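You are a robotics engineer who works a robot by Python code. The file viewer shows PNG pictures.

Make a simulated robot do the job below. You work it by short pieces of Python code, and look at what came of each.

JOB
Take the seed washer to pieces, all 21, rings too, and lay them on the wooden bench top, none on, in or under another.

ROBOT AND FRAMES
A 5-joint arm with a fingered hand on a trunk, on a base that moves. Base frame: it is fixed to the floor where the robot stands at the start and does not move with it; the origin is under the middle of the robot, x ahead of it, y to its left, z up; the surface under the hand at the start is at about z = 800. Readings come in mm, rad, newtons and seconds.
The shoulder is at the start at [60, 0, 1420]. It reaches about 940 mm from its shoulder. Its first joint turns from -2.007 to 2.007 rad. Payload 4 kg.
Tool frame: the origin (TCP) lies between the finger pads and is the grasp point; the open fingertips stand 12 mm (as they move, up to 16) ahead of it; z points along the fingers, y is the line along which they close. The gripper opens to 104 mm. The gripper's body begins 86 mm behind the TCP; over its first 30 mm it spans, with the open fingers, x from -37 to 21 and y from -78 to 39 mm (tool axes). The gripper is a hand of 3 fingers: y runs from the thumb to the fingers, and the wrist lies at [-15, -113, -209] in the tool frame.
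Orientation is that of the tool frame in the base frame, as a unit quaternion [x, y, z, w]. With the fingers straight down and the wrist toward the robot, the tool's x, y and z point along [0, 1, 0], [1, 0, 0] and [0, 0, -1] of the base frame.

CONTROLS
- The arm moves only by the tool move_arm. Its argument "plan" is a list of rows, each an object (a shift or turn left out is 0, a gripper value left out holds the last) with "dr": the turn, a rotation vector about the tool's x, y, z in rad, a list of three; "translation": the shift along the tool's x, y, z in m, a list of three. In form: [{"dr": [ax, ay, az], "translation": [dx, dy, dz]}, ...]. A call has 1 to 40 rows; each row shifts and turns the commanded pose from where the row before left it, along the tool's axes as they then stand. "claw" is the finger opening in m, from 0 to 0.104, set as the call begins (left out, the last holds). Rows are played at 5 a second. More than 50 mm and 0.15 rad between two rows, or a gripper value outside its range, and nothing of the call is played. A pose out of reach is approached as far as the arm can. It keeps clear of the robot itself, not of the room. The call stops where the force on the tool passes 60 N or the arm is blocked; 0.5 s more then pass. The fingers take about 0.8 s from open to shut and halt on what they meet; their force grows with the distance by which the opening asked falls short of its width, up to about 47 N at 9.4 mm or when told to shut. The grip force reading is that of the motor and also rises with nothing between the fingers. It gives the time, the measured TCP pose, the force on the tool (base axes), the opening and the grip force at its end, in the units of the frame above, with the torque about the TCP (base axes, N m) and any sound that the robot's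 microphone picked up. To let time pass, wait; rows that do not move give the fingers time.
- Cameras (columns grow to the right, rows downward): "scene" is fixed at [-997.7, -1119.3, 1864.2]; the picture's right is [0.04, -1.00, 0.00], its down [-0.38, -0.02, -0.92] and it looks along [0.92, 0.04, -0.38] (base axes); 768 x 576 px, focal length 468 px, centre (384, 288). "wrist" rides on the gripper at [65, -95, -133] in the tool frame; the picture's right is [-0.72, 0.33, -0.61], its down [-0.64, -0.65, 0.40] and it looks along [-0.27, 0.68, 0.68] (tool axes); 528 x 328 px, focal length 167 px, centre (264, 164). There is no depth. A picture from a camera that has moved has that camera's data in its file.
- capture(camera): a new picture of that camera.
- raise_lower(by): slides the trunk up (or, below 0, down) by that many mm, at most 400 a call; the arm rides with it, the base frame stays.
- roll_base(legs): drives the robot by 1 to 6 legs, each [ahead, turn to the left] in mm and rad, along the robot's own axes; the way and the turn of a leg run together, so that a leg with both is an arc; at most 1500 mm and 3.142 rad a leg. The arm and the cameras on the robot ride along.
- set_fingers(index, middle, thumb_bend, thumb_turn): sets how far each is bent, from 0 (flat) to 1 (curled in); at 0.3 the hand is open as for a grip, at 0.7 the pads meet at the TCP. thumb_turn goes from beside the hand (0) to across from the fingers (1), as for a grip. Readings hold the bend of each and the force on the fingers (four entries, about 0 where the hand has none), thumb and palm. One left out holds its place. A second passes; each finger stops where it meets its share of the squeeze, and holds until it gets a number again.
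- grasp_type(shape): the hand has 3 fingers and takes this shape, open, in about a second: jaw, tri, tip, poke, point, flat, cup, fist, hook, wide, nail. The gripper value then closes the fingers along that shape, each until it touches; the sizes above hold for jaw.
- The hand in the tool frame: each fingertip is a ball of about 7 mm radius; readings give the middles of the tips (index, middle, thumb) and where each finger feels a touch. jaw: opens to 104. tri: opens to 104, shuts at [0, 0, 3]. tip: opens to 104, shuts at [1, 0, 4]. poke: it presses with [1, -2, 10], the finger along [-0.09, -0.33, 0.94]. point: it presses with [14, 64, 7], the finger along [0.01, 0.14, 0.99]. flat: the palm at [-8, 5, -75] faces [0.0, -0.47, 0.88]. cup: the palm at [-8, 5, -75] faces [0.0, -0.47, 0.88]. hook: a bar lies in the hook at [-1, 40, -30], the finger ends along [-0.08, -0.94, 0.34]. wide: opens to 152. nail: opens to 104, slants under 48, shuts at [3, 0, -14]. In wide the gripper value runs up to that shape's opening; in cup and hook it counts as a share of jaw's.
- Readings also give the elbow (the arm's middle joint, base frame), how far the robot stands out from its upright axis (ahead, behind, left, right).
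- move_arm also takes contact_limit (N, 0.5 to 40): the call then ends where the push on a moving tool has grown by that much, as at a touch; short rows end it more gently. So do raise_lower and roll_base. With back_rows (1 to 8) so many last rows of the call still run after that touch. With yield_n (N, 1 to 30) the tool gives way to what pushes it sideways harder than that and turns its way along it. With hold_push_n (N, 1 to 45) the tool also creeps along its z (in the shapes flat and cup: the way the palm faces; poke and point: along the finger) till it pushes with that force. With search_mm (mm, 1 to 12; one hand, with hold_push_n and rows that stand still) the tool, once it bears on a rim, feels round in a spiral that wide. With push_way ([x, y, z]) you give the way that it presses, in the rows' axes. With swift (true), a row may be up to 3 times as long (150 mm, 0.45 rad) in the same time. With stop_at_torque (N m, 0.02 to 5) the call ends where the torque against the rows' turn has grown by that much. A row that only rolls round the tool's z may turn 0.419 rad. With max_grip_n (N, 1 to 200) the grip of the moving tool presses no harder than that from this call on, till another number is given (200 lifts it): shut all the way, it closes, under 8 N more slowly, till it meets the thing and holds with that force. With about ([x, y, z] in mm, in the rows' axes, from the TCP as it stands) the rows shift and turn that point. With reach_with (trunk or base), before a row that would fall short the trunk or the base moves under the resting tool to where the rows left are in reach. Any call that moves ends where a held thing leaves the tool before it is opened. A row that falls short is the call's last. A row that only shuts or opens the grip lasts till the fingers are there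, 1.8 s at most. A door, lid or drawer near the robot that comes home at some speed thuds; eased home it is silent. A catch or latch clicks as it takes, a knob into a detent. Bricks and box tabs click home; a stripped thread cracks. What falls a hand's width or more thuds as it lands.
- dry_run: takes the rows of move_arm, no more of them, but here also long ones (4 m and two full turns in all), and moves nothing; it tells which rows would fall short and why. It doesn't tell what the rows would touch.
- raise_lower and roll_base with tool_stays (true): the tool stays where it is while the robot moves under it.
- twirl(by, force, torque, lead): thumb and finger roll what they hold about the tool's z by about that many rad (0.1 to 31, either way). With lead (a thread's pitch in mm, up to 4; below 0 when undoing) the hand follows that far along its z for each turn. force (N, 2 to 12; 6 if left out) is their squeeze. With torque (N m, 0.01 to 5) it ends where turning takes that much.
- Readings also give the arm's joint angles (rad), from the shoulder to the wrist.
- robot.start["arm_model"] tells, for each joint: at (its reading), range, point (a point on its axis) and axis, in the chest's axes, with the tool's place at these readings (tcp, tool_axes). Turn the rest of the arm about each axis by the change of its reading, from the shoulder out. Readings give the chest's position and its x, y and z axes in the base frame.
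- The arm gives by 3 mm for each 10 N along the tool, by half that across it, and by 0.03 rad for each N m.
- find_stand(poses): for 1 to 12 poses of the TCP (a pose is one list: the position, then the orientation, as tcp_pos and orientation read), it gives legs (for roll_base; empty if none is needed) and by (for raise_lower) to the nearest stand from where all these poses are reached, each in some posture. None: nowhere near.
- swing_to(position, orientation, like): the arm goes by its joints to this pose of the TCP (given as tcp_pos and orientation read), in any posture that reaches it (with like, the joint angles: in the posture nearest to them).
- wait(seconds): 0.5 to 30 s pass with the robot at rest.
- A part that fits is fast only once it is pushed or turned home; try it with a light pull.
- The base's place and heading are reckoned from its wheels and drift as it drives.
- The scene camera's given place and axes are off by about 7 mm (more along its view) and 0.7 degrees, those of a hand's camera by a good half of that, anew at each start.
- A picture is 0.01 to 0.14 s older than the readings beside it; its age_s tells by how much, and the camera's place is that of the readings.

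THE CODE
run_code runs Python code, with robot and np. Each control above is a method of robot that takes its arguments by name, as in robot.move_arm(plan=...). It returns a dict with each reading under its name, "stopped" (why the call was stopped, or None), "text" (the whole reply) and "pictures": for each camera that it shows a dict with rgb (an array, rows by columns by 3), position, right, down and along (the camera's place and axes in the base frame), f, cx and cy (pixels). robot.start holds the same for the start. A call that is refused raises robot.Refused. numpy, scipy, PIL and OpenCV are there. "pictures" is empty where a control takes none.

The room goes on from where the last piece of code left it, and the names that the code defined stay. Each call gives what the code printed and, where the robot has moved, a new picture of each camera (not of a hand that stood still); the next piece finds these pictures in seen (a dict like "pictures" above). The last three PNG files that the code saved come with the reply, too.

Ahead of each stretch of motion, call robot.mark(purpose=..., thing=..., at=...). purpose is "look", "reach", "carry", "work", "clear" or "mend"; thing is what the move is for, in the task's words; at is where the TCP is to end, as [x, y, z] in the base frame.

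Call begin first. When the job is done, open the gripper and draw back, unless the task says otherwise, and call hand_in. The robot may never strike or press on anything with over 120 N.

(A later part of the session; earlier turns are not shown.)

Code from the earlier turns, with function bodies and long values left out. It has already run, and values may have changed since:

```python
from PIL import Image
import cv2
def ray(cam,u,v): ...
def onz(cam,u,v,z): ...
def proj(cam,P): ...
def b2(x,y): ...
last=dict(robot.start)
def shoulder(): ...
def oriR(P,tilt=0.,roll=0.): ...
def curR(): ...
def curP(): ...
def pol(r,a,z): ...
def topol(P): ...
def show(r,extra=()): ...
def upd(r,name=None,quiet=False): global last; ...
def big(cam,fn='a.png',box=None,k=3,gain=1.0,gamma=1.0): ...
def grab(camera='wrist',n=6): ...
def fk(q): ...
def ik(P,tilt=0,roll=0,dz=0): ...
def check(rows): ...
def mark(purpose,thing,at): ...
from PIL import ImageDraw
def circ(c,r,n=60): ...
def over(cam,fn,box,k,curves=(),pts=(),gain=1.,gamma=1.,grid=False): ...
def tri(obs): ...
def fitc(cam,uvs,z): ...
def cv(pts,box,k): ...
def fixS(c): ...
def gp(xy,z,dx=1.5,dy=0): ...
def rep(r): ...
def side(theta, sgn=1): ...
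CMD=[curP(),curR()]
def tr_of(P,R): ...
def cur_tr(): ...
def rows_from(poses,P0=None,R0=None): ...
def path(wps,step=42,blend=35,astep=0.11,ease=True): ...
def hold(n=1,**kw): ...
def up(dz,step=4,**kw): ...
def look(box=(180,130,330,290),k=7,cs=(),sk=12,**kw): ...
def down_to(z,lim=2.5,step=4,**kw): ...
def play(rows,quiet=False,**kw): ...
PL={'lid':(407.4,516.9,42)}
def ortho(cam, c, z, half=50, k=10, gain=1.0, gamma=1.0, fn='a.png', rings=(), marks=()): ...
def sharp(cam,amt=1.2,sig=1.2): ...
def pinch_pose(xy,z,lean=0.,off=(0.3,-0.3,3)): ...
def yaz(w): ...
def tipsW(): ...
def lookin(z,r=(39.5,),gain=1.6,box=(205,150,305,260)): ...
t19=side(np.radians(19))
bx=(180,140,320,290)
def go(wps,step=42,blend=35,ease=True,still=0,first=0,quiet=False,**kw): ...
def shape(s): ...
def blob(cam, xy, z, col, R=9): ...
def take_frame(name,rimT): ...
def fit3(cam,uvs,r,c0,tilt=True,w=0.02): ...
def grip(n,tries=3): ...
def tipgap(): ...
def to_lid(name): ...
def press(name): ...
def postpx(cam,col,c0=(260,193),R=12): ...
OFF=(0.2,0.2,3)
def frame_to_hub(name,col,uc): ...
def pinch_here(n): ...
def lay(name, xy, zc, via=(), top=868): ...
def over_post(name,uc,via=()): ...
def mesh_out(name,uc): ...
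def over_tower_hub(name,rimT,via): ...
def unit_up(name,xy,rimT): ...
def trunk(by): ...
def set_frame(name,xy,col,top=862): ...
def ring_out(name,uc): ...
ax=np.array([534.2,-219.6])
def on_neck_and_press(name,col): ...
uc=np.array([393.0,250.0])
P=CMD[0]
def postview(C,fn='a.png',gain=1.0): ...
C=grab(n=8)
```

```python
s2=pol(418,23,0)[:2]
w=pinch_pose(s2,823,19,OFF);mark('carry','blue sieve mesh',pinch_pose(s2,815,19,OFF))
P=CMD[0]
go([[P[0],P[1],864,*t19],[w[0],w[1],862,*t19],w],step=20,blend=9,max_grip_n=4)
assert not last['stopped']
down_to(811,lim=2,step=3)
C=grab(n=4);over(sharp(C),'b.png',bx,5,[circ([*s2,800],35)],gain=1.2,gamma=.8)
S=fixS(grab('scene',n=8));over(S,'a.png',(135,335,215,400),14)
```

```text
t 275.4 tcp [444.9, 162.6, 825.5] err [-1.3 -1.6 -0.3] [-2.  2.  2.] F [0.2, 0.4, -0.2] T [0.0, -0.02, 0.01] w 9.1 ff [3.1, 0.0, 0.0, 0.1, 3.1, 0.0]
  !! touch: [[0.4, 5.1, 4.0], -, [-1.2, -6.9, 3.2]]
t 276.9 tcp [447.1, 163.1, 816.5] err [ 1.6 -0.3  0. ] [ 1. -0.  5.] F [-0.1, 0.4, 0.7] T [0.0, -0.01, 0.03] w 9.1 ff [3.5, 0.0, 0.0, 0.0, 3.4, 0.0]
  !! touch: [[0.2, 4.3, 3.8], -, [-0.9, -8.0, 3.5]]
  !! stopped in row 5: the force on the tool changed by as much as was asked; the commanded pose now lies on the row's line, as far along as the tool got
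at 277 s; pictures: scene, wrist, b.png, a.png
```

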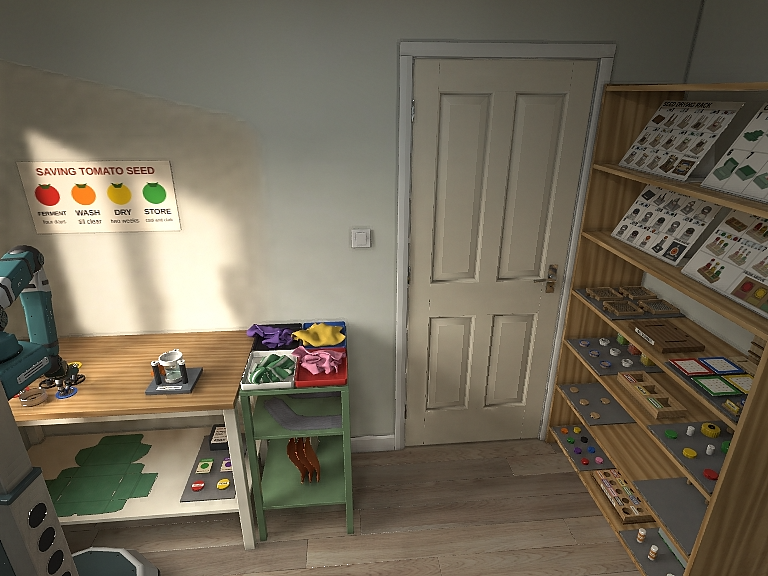

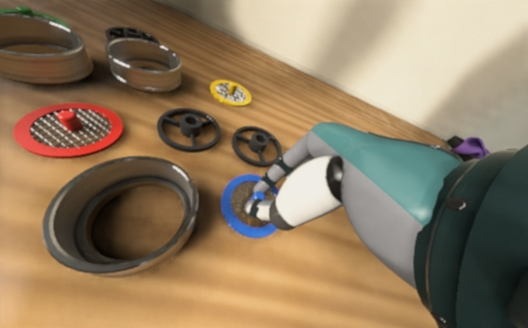

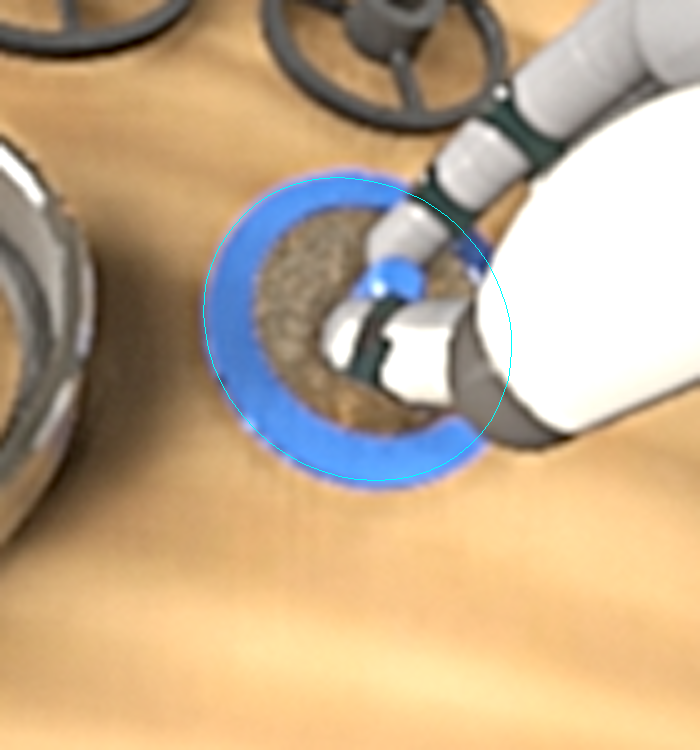

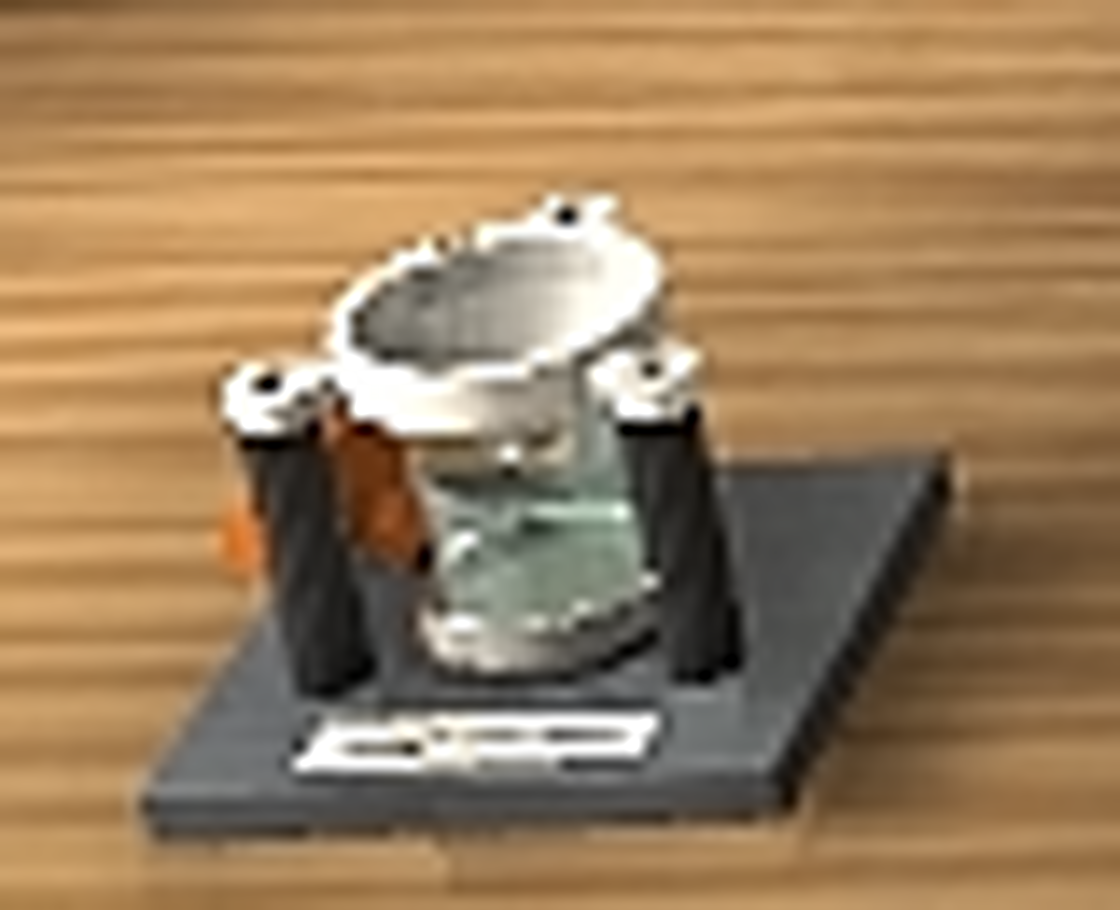

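```python
PL['blue sieve mesh']=(447,163.5,36)
mark('clear','blue sieve mesh',CMD[0]+[0,0,40])
hold(1,claw=0.027)
P=CMD[0];v=gp(ax,965,dx=1.5,dy=-6)
mark('reach','white carrier',gp(ax,912))
go([[P[0],P[1],865,*t19],[*pol(470,-3,955),*(t19*0.4)],v],blend=45,claw=0.06)
shape('jaw')
C11=grab(n=12)
over(sharp(C11,0.7),'a.png',(120,140,320,320),6,gain=1.0,gamma=1.6)
ortho(sharp(C11,0.7),ax,919,half=95,k=5.5,gain=1,gamma=2,fn='b.png',rings=(42,36,60))
```

```text
t 278.2 tcp [446.6, 163.2, 817.0] err [ 1.1 -0.2  0.5] [1. 3. 5.] F [0.1, 0.5, 0.9] T [0.01, 0.02, -0.01] w 28.0 ff [0.0, 0.0, 0.0, 0.1, 0.8, 0.0]
  !! mean force: [-0.13, -0.19, 1.17]
  !! touch: [-, -, [-5.5, -25.5, 11.8]]
t 281.5 tcp [531.1, -216.5, 964.4] err [ 1.6 -0.9 -0.6] [2. 1. 3.] F [0.3, 0.1, -0.8] T [0.0, 0.03, 0.01] w 57.9 ff [0.1, 0.1, 0.1, 0.0, 0.0, 0.0]
at 283 s; pictures: scene, wrist, a.png, b.png
```

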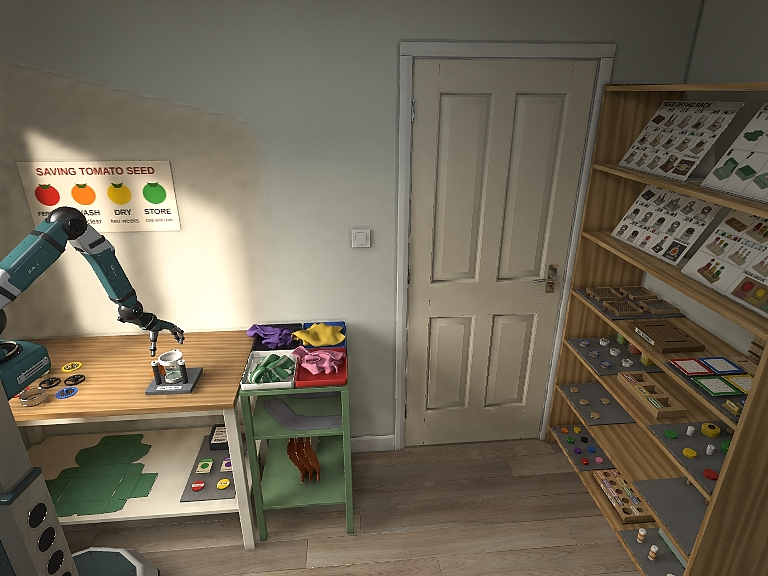

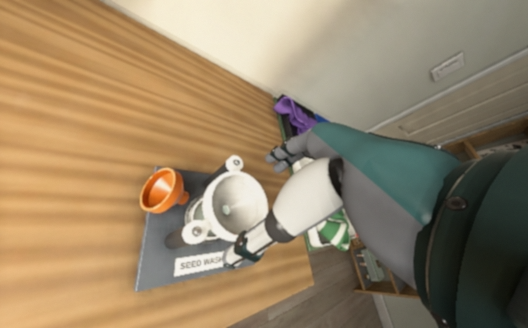

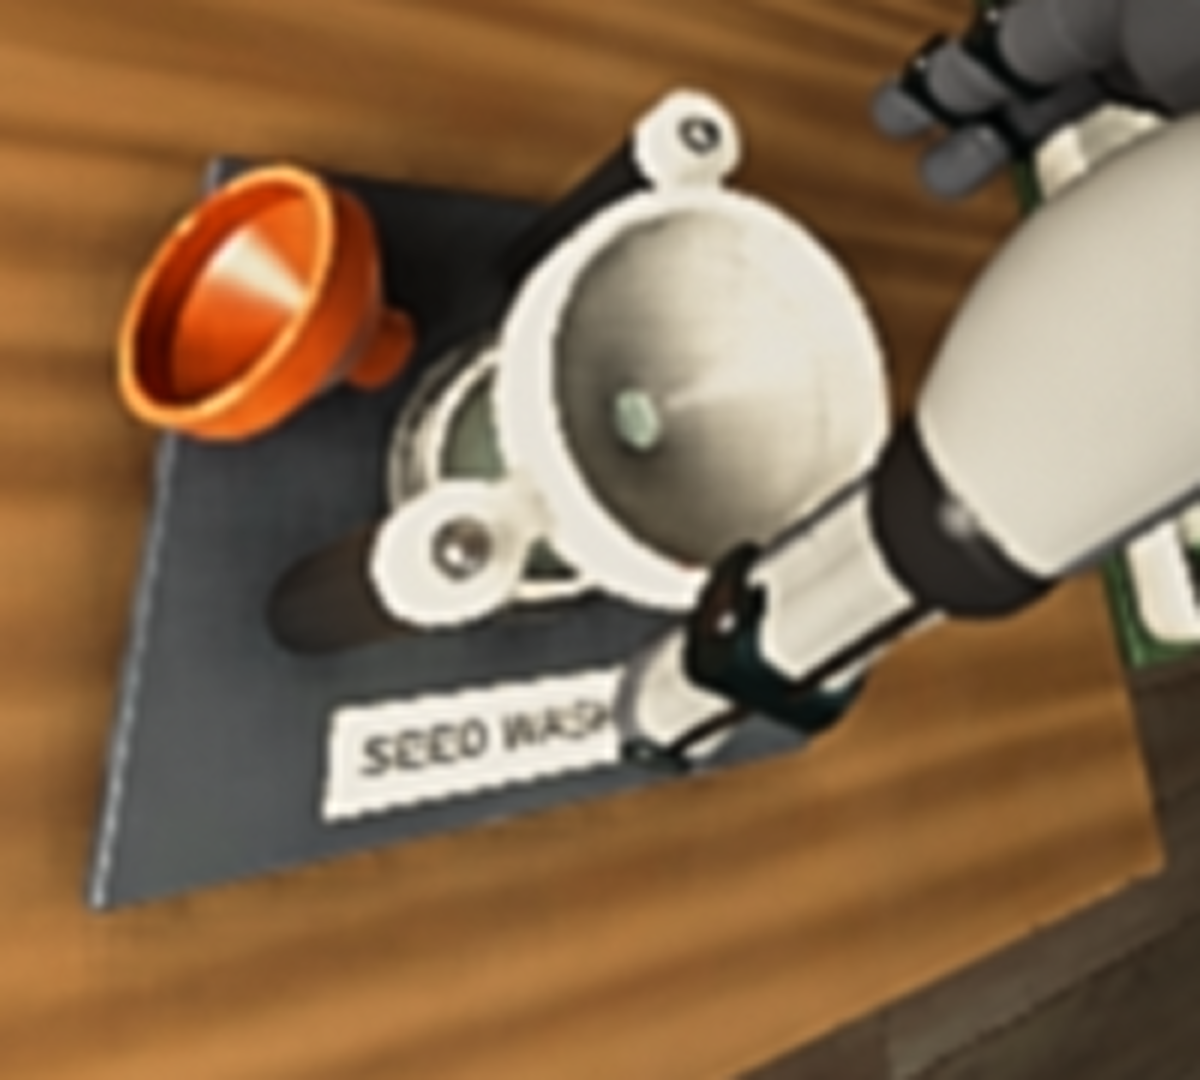

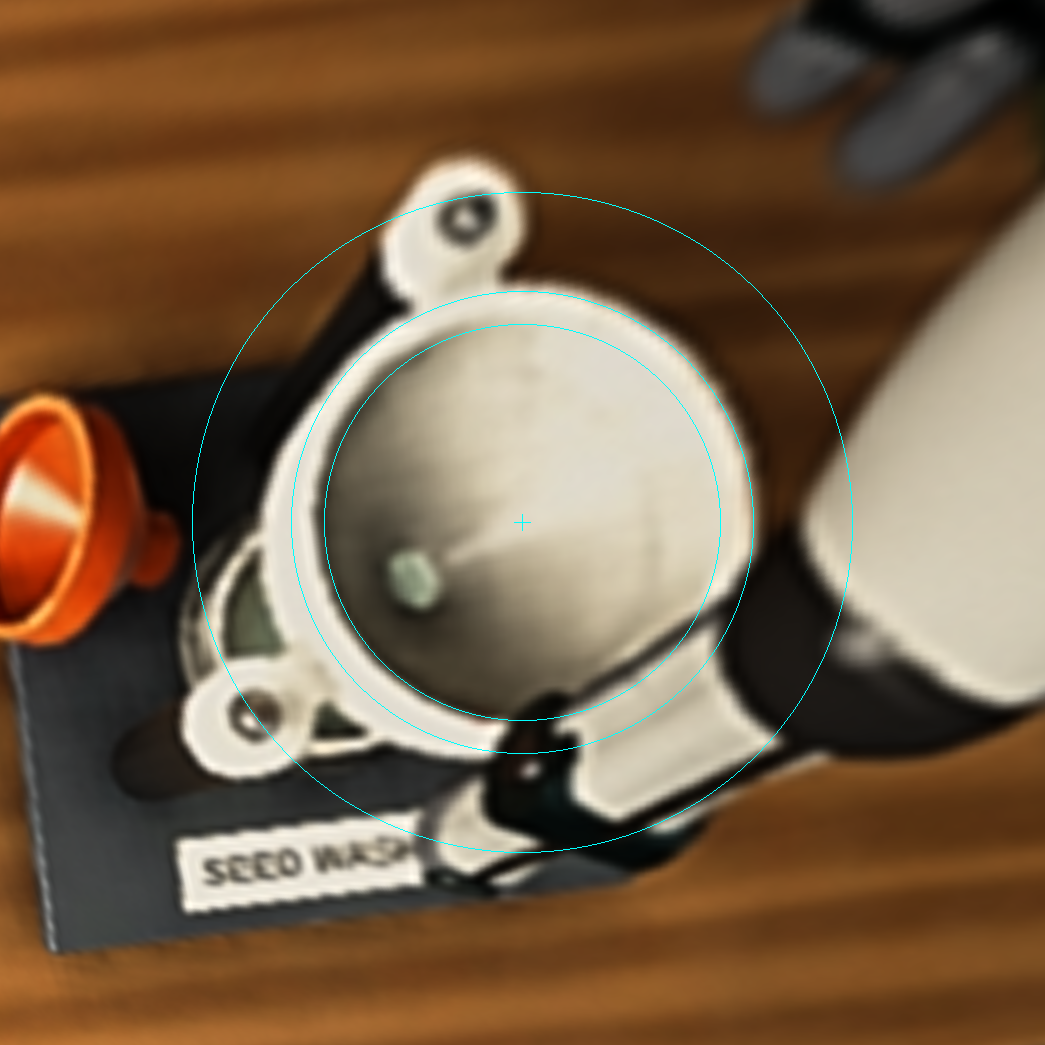

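```python
g=gp(ax,916.5,dx=2.3)
go([gp(ax,945,dx=2.3),g],step=14,claw=0.097,blend=8)
C=grab(n=6);over(sharp(C,.7),'b.png',bx,6,[circ([*ax,921],41)],pts=tipsW(),gamma=1.6)
assert np.linalg.norm(last['contact_force'])<2.5
grip(9)
mark('work','white carrier',g+[0,0,14])
up(14,step=3,contact_limit=6)
print(last['fingertips'])
C=grab(n=6);over(sharp(C,.7),'a.png',(130,130,330,320),5,gamma=1.6)
S=fixS(grab('scene',n=8));over(S,'c.png',(135,320,215,400),12)
```

```text
t 284.2 tcp [534.7, -217.7, 914.5] err [-0.5 -0.2 -2. ] [2. 1. 5.] F [-1.0, 0.6, 0.1] T [0.0, 0.01, 0.01] w 97.4 ff [0.0, 0.1, 0.1, 0.0, 0.0, 0.0]
t 285.5 tcp [535.0, -218.1, 914.8] err [-0.2 -0.6 -1.7] [2. 1. 5.] F [1.2, 0.5, 1.0] T [-0.04, -0.03, 0.05] w 86.3 ff [3.1, 1.8, 0.1, 0.0, 4.0, 0.1]
  !! mean force: [0.39, -0.57, 0.02]
  !! touch: [[3.6, 39.6, 4.1], [-10.5, 40.0, 3.1], [1.5, -43.0, -6.3]]
t 286.0 tcp [535.2, -217.6, 915.4] err [-0.  -0.1 -1.1] [2. 1. 5.] F [0.8, -1.2, 1.5] T [-0.01, 0.02, 0.02] w 87.0 ff [4.2, 2.6, 0.0, 0.0, 6.4, 0.0]
  !! mean force: [1.11, -0.56, 1.19]
  !! touch: [[4.2, 41.6, 3.6], [-10.3, 40.4, 3.7], [0.5, -42.8, -6.3]]
  tips [[6.3, 45.4, 4.0], [-11.7, 45.0, 4.0], [-0.3, -49.4, 3.8]]
t 287.5 tcp [536.4, -216.9, 929.1] err [ 1.2  0.6 -1.4] [2. 1. 5.] F [0.0, -0.4, -1.2] T [-0.02, 0.02, 0.01] w 87.0 ff [4.0, 2.4, 0.0, 0.0, 6.7, 0.0]
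  !! touch: [[4.2, 39.9, 4.3], [-11.1, 40.2, 3.8], [0.6, -42.4, -5.9]]
[[6.3, 45.4, 4.0], [-11.7, 45.0, 4.0], [-0.3, -49.4, 3.8]]
at 288 s; pictures: scene, wrist, b.png, a.png, c.png
```

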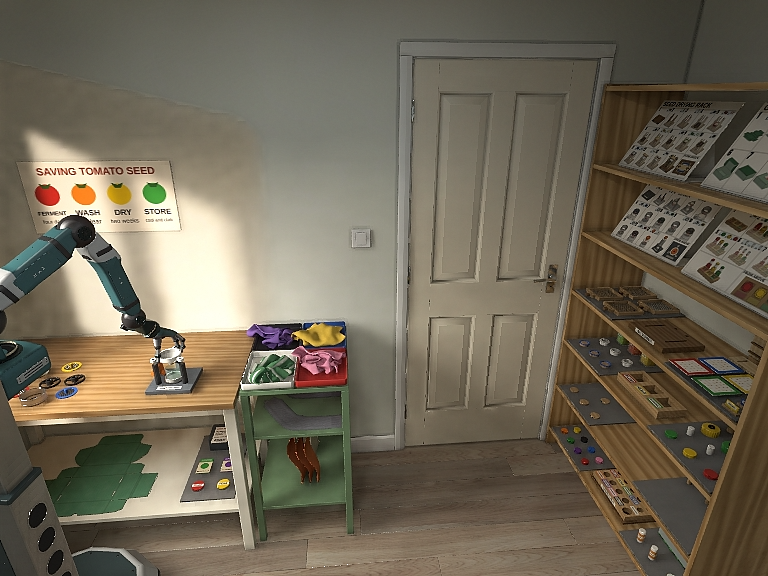

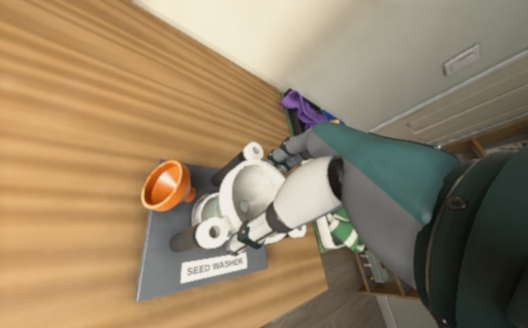

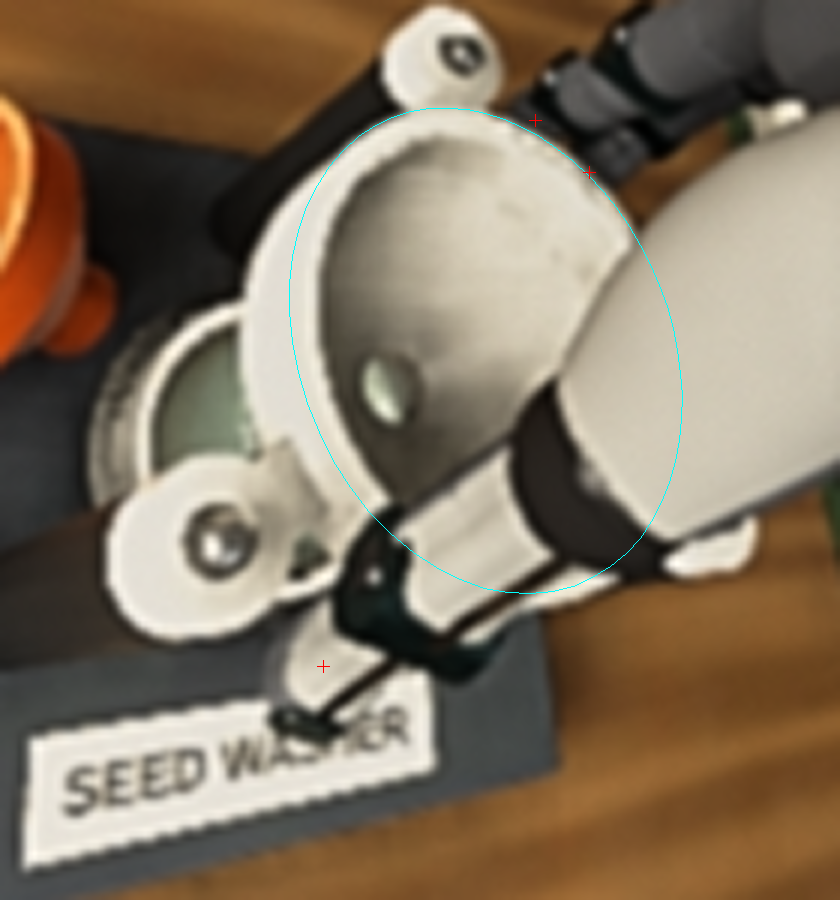

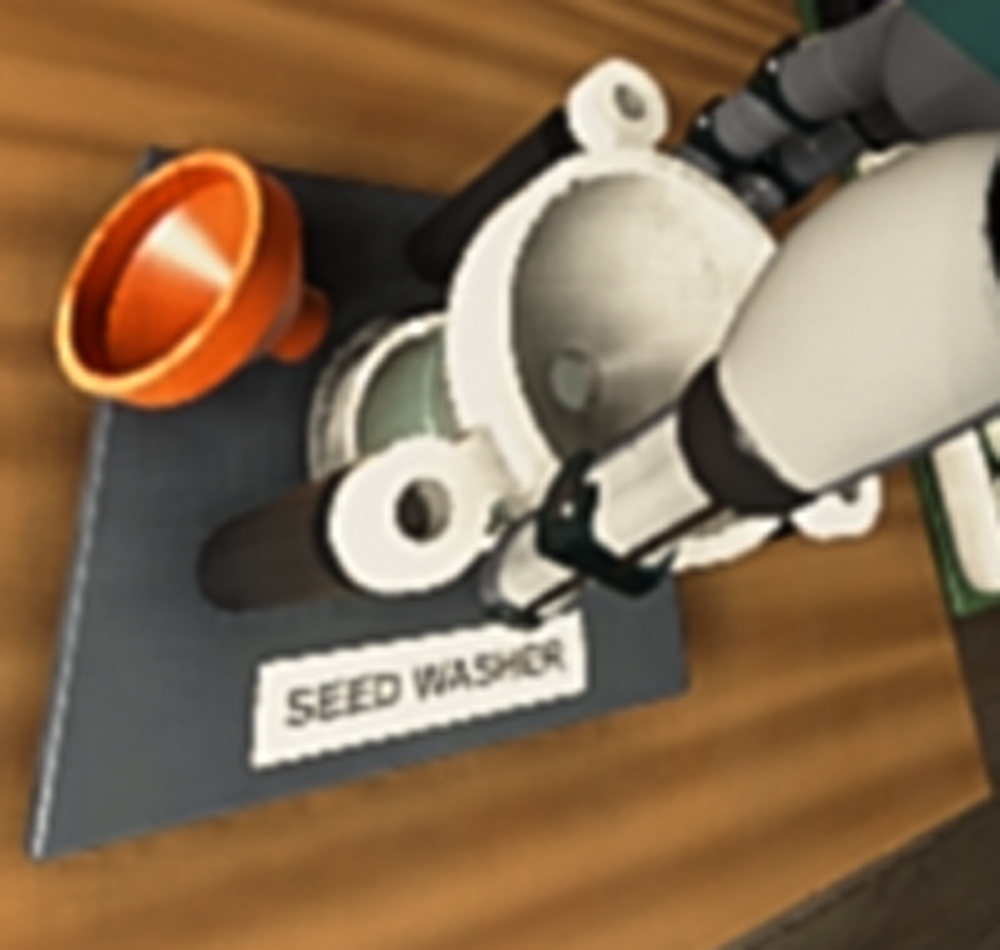

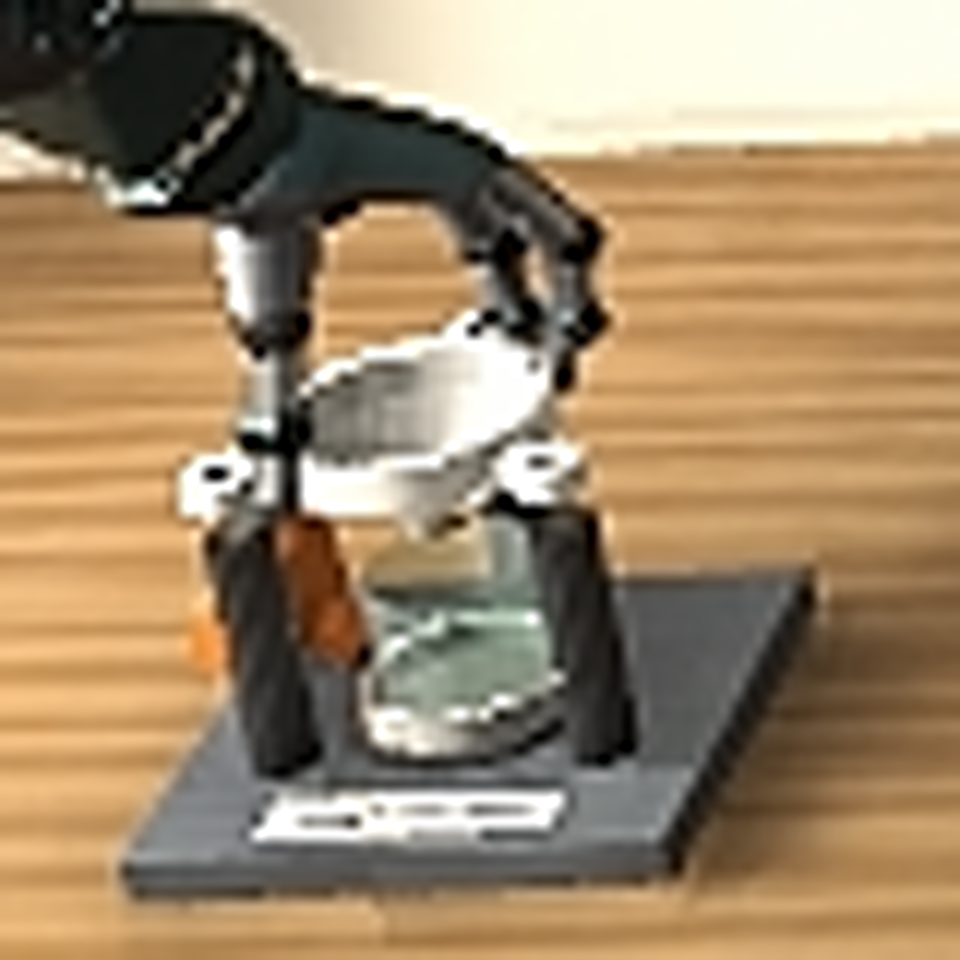

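```python
tc=side(np.radians(40),-1);print(tc,ik([715,105,836],*tc))
mark('carry','white carrier',[715,105,835])
P=CMD[0]
go([[P[0],P[1],985],[610,-95,975,*(tc*0.25)],[715,105,900,*(tc*0.9)],[715,105,856,*tc]],step=28,blend=30,max_grip_n=8)
assert not last['stopped']
C=grab(n=6);over(sharp(C,.7),'a.png',(150,110,350,310),5,gamma=1.4)
S=fixS(grab('scene',n=8));u,v=proj(S,curP()).astype(int);over(S,'c.png',(u-35,v-35,u+35,v+30),14,pts=[[curP()[0],curP()[1],800]])
```

```text
[ 0.27 -0.95] ([-0.19, 1.4, 1.4, -0.57, -0.95], np.float64(0.0))
t 292.4 tcp [717.3, 106.9, 856.2] err [2.3 1.9 0.2] [ 6.  4. -2.] F [-0.4, 0.1, -0.6] T [-0.02, 0.02, 0.0] w 81.9 ff [3.7, 2.1, 0.1, 0.0, 6.1, 0.1]
  !! touch: [[3.7, 38.2, 3.6], [-11.4, 38.3, 4.0], [1.7, -43.6, -6.1]]
at 292 s; pictures: scene, wrist, a.png, c.png
```

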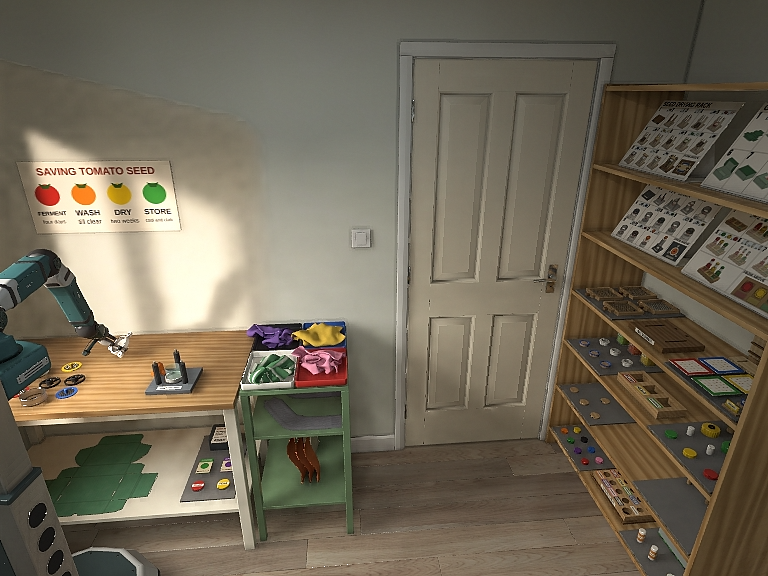

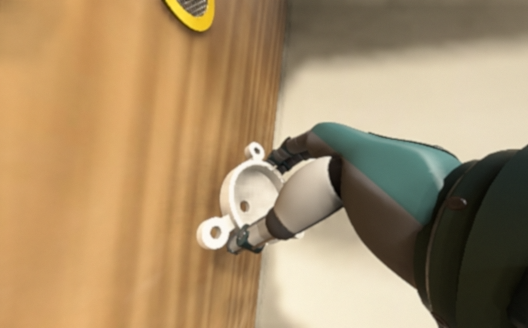

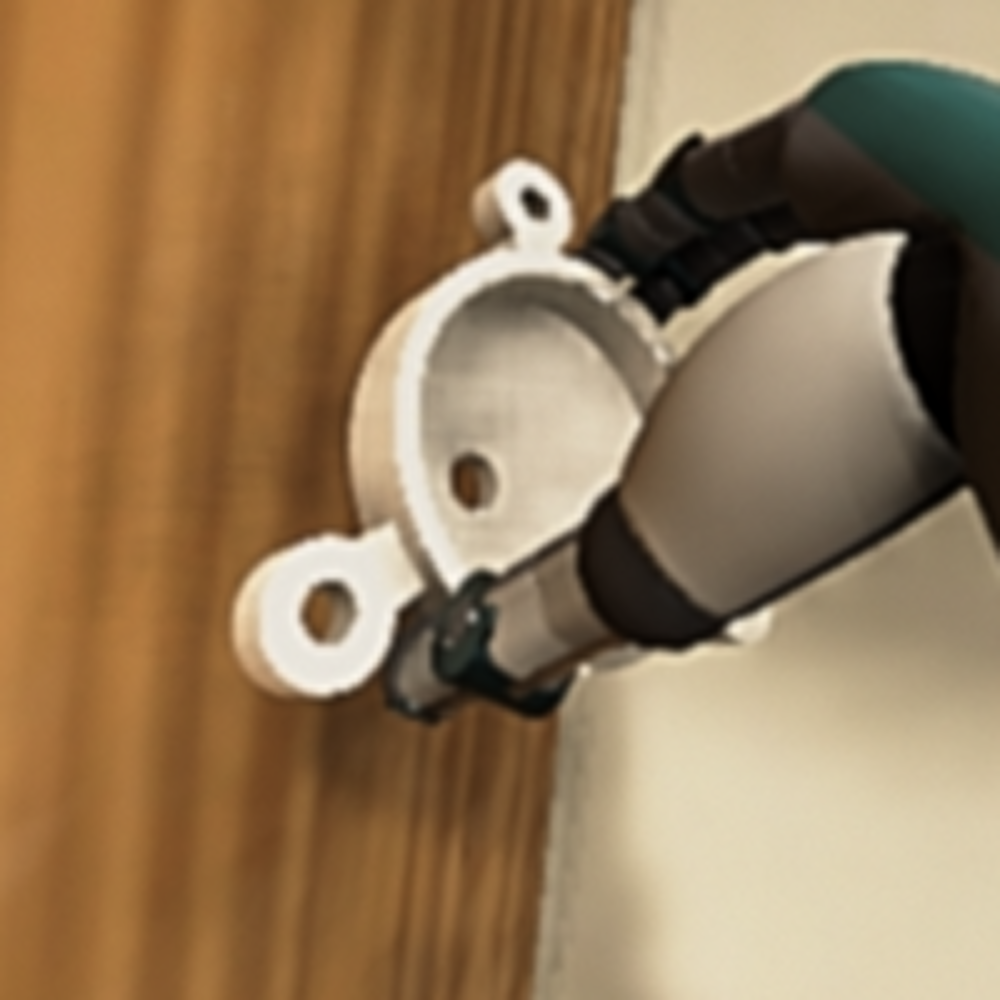

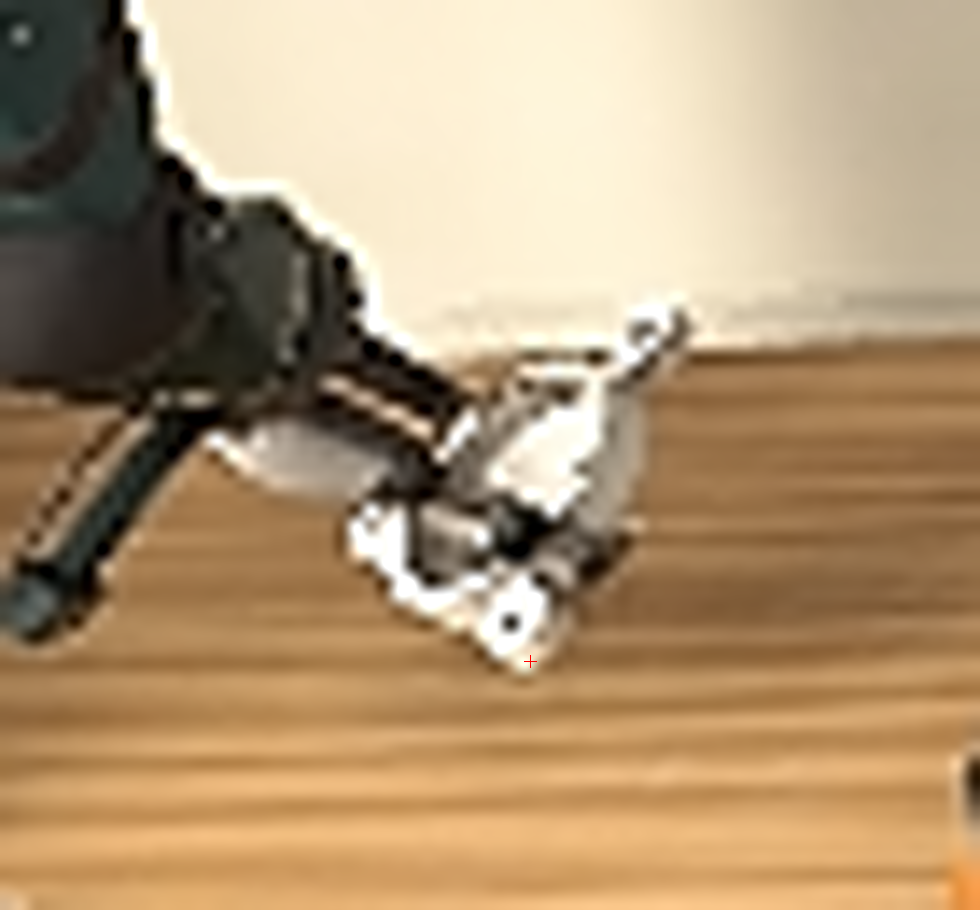

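```python
down_to(822,lim=2,step=4)
assert last['stopped']
mark('clear','white carrier',CMD[0]+[0,0,60])
hold(1,claw=0.104)
C=grab(n=6);over(sharp(C,.7),'a.png',(150,110,350,310),5,gamma=1.4)
S=fixS(grab('scene',n=8));over(S,'c.png',(85,320,215,400),8)
```

```text
t 294.6 tcp [715.8, 105.6, 830.0] err [-0.4 -0.4  0. ] [ 4.  3. -1.] F [0.6, -0.3, 0.3] T [0.03, -0.01, 0.01] w 80.4 ff [3.4, 2.3, 0.1, 0.0, 5.9, 0.0]
  !! touch: [[5.0, 36.8, 4.2], [-10.8, 38.1, 4.2], [-0.2, -44.1, -7.6]]
  !! stopped in row 9: the force on the tool changed by as much as was asked; the commanded pose now lies on the row's line, as far along as the tool got
t 299.7 tcp [716.0, 105.6, 830.3] err [-0.1 -0.4  0.3] [ 4.  3. -1.] F [0.5, -0.8, -0.7] T [0.0, -0.02, 0.0] w 97.1 ff [0.1, 0.0, 0.0, 0.1, 0.0, 0.0]
  !! mean force: [0.02, -0.09, -0.11]
at 301 s; pictures: scene, wrist, a.png, c.png
```

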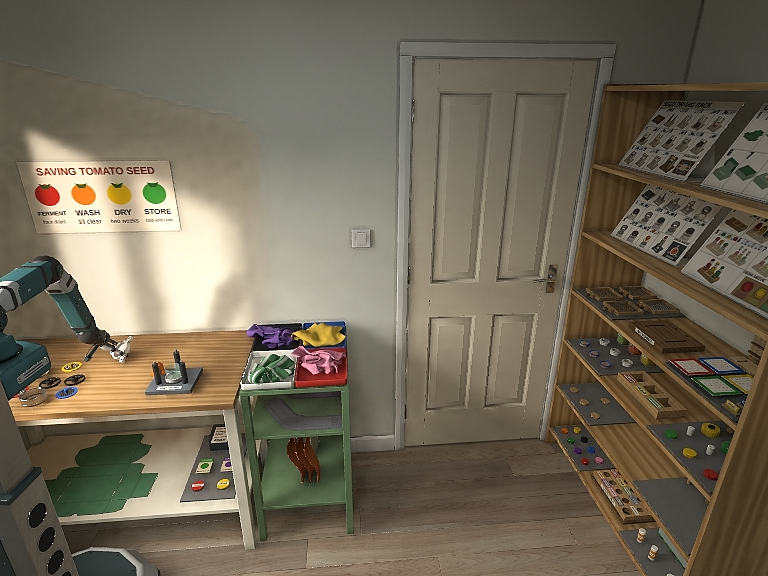

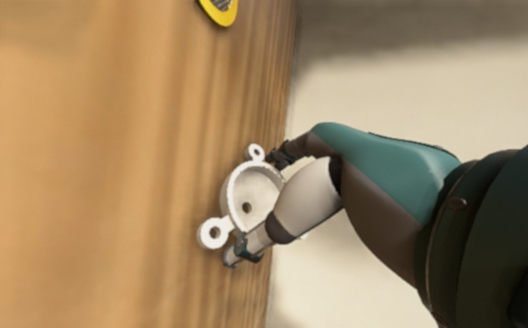

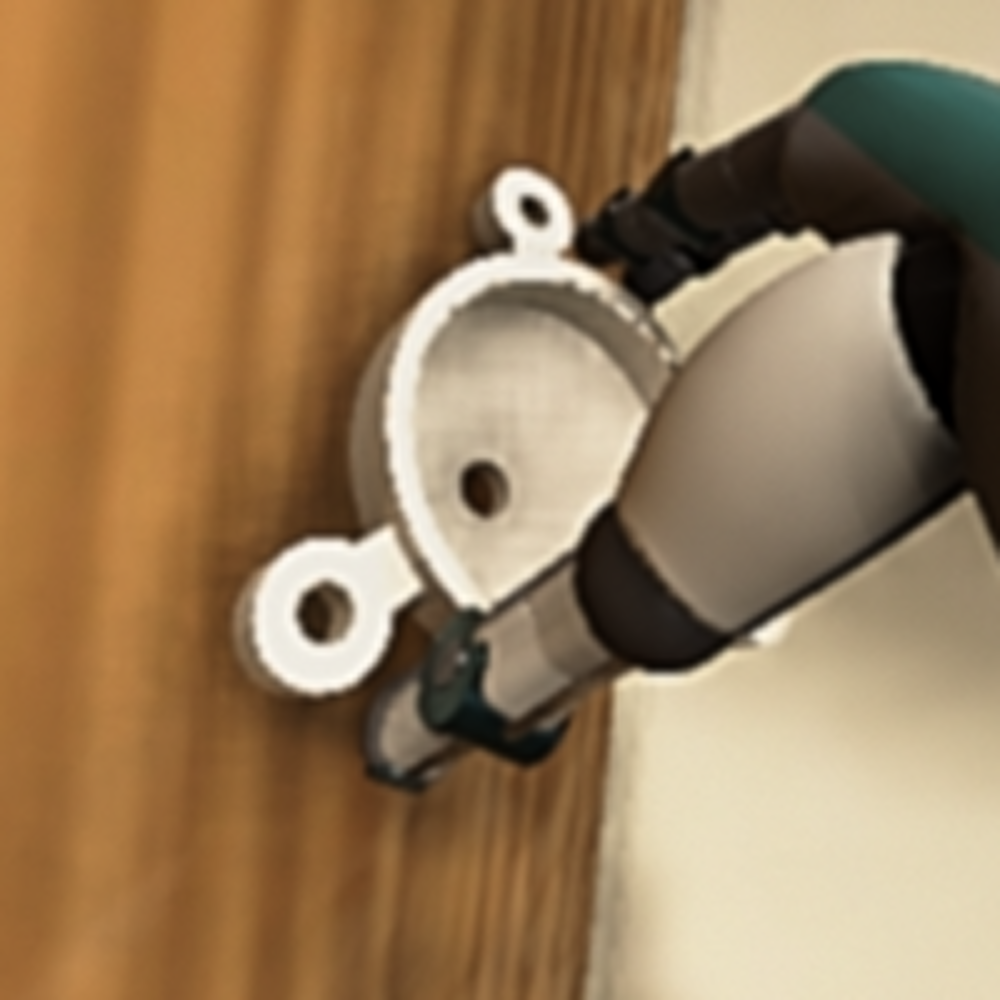

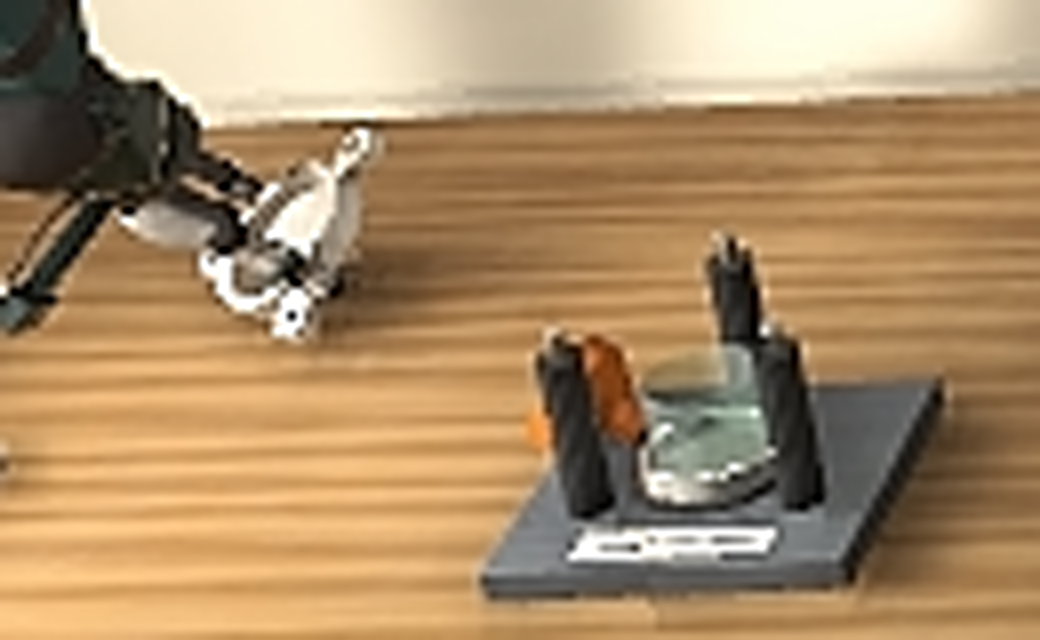

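```python
PL['carrier']=(725,90,70)
P=CMD[0]-CMD[1][:,2]*55
v=gp(ax,955,dx=2,dy=-8)
mark('reach','jar',gp(ax,868))
go([[*P,*tc],[650,20,950,*(tc*0.6)],v],blend=35,claw=0.084)
C12=grab(n=12)
over(sharp(C12,0.8),'a.png',(120,140,300,320),6,gain=1.1,gamma=1.0)
S12=fixS(grab('scene',n=12));over(S12,'b.png',(140,340,210,400),16)
ortho(sharp(C12,0.7),ax,816,half=110,k=4.5,gain=1.1,gamma=1,fn='c.png',rings=(35,58))
```

```text
t 305.7 tcp [528.7, -213.8, 957.9] err [0.7 0.4 2.9] [ 3. -8. -2.] F [-0.8, 0.4, 0.1] T [0.02, -0.03, 0.01] w 82.5 ff [0.0, 0.0, 0.1, 0.0, 0.0, 0.1]
at 306 s; pictures: scene, wrist, a.png, b.png, c.png
```

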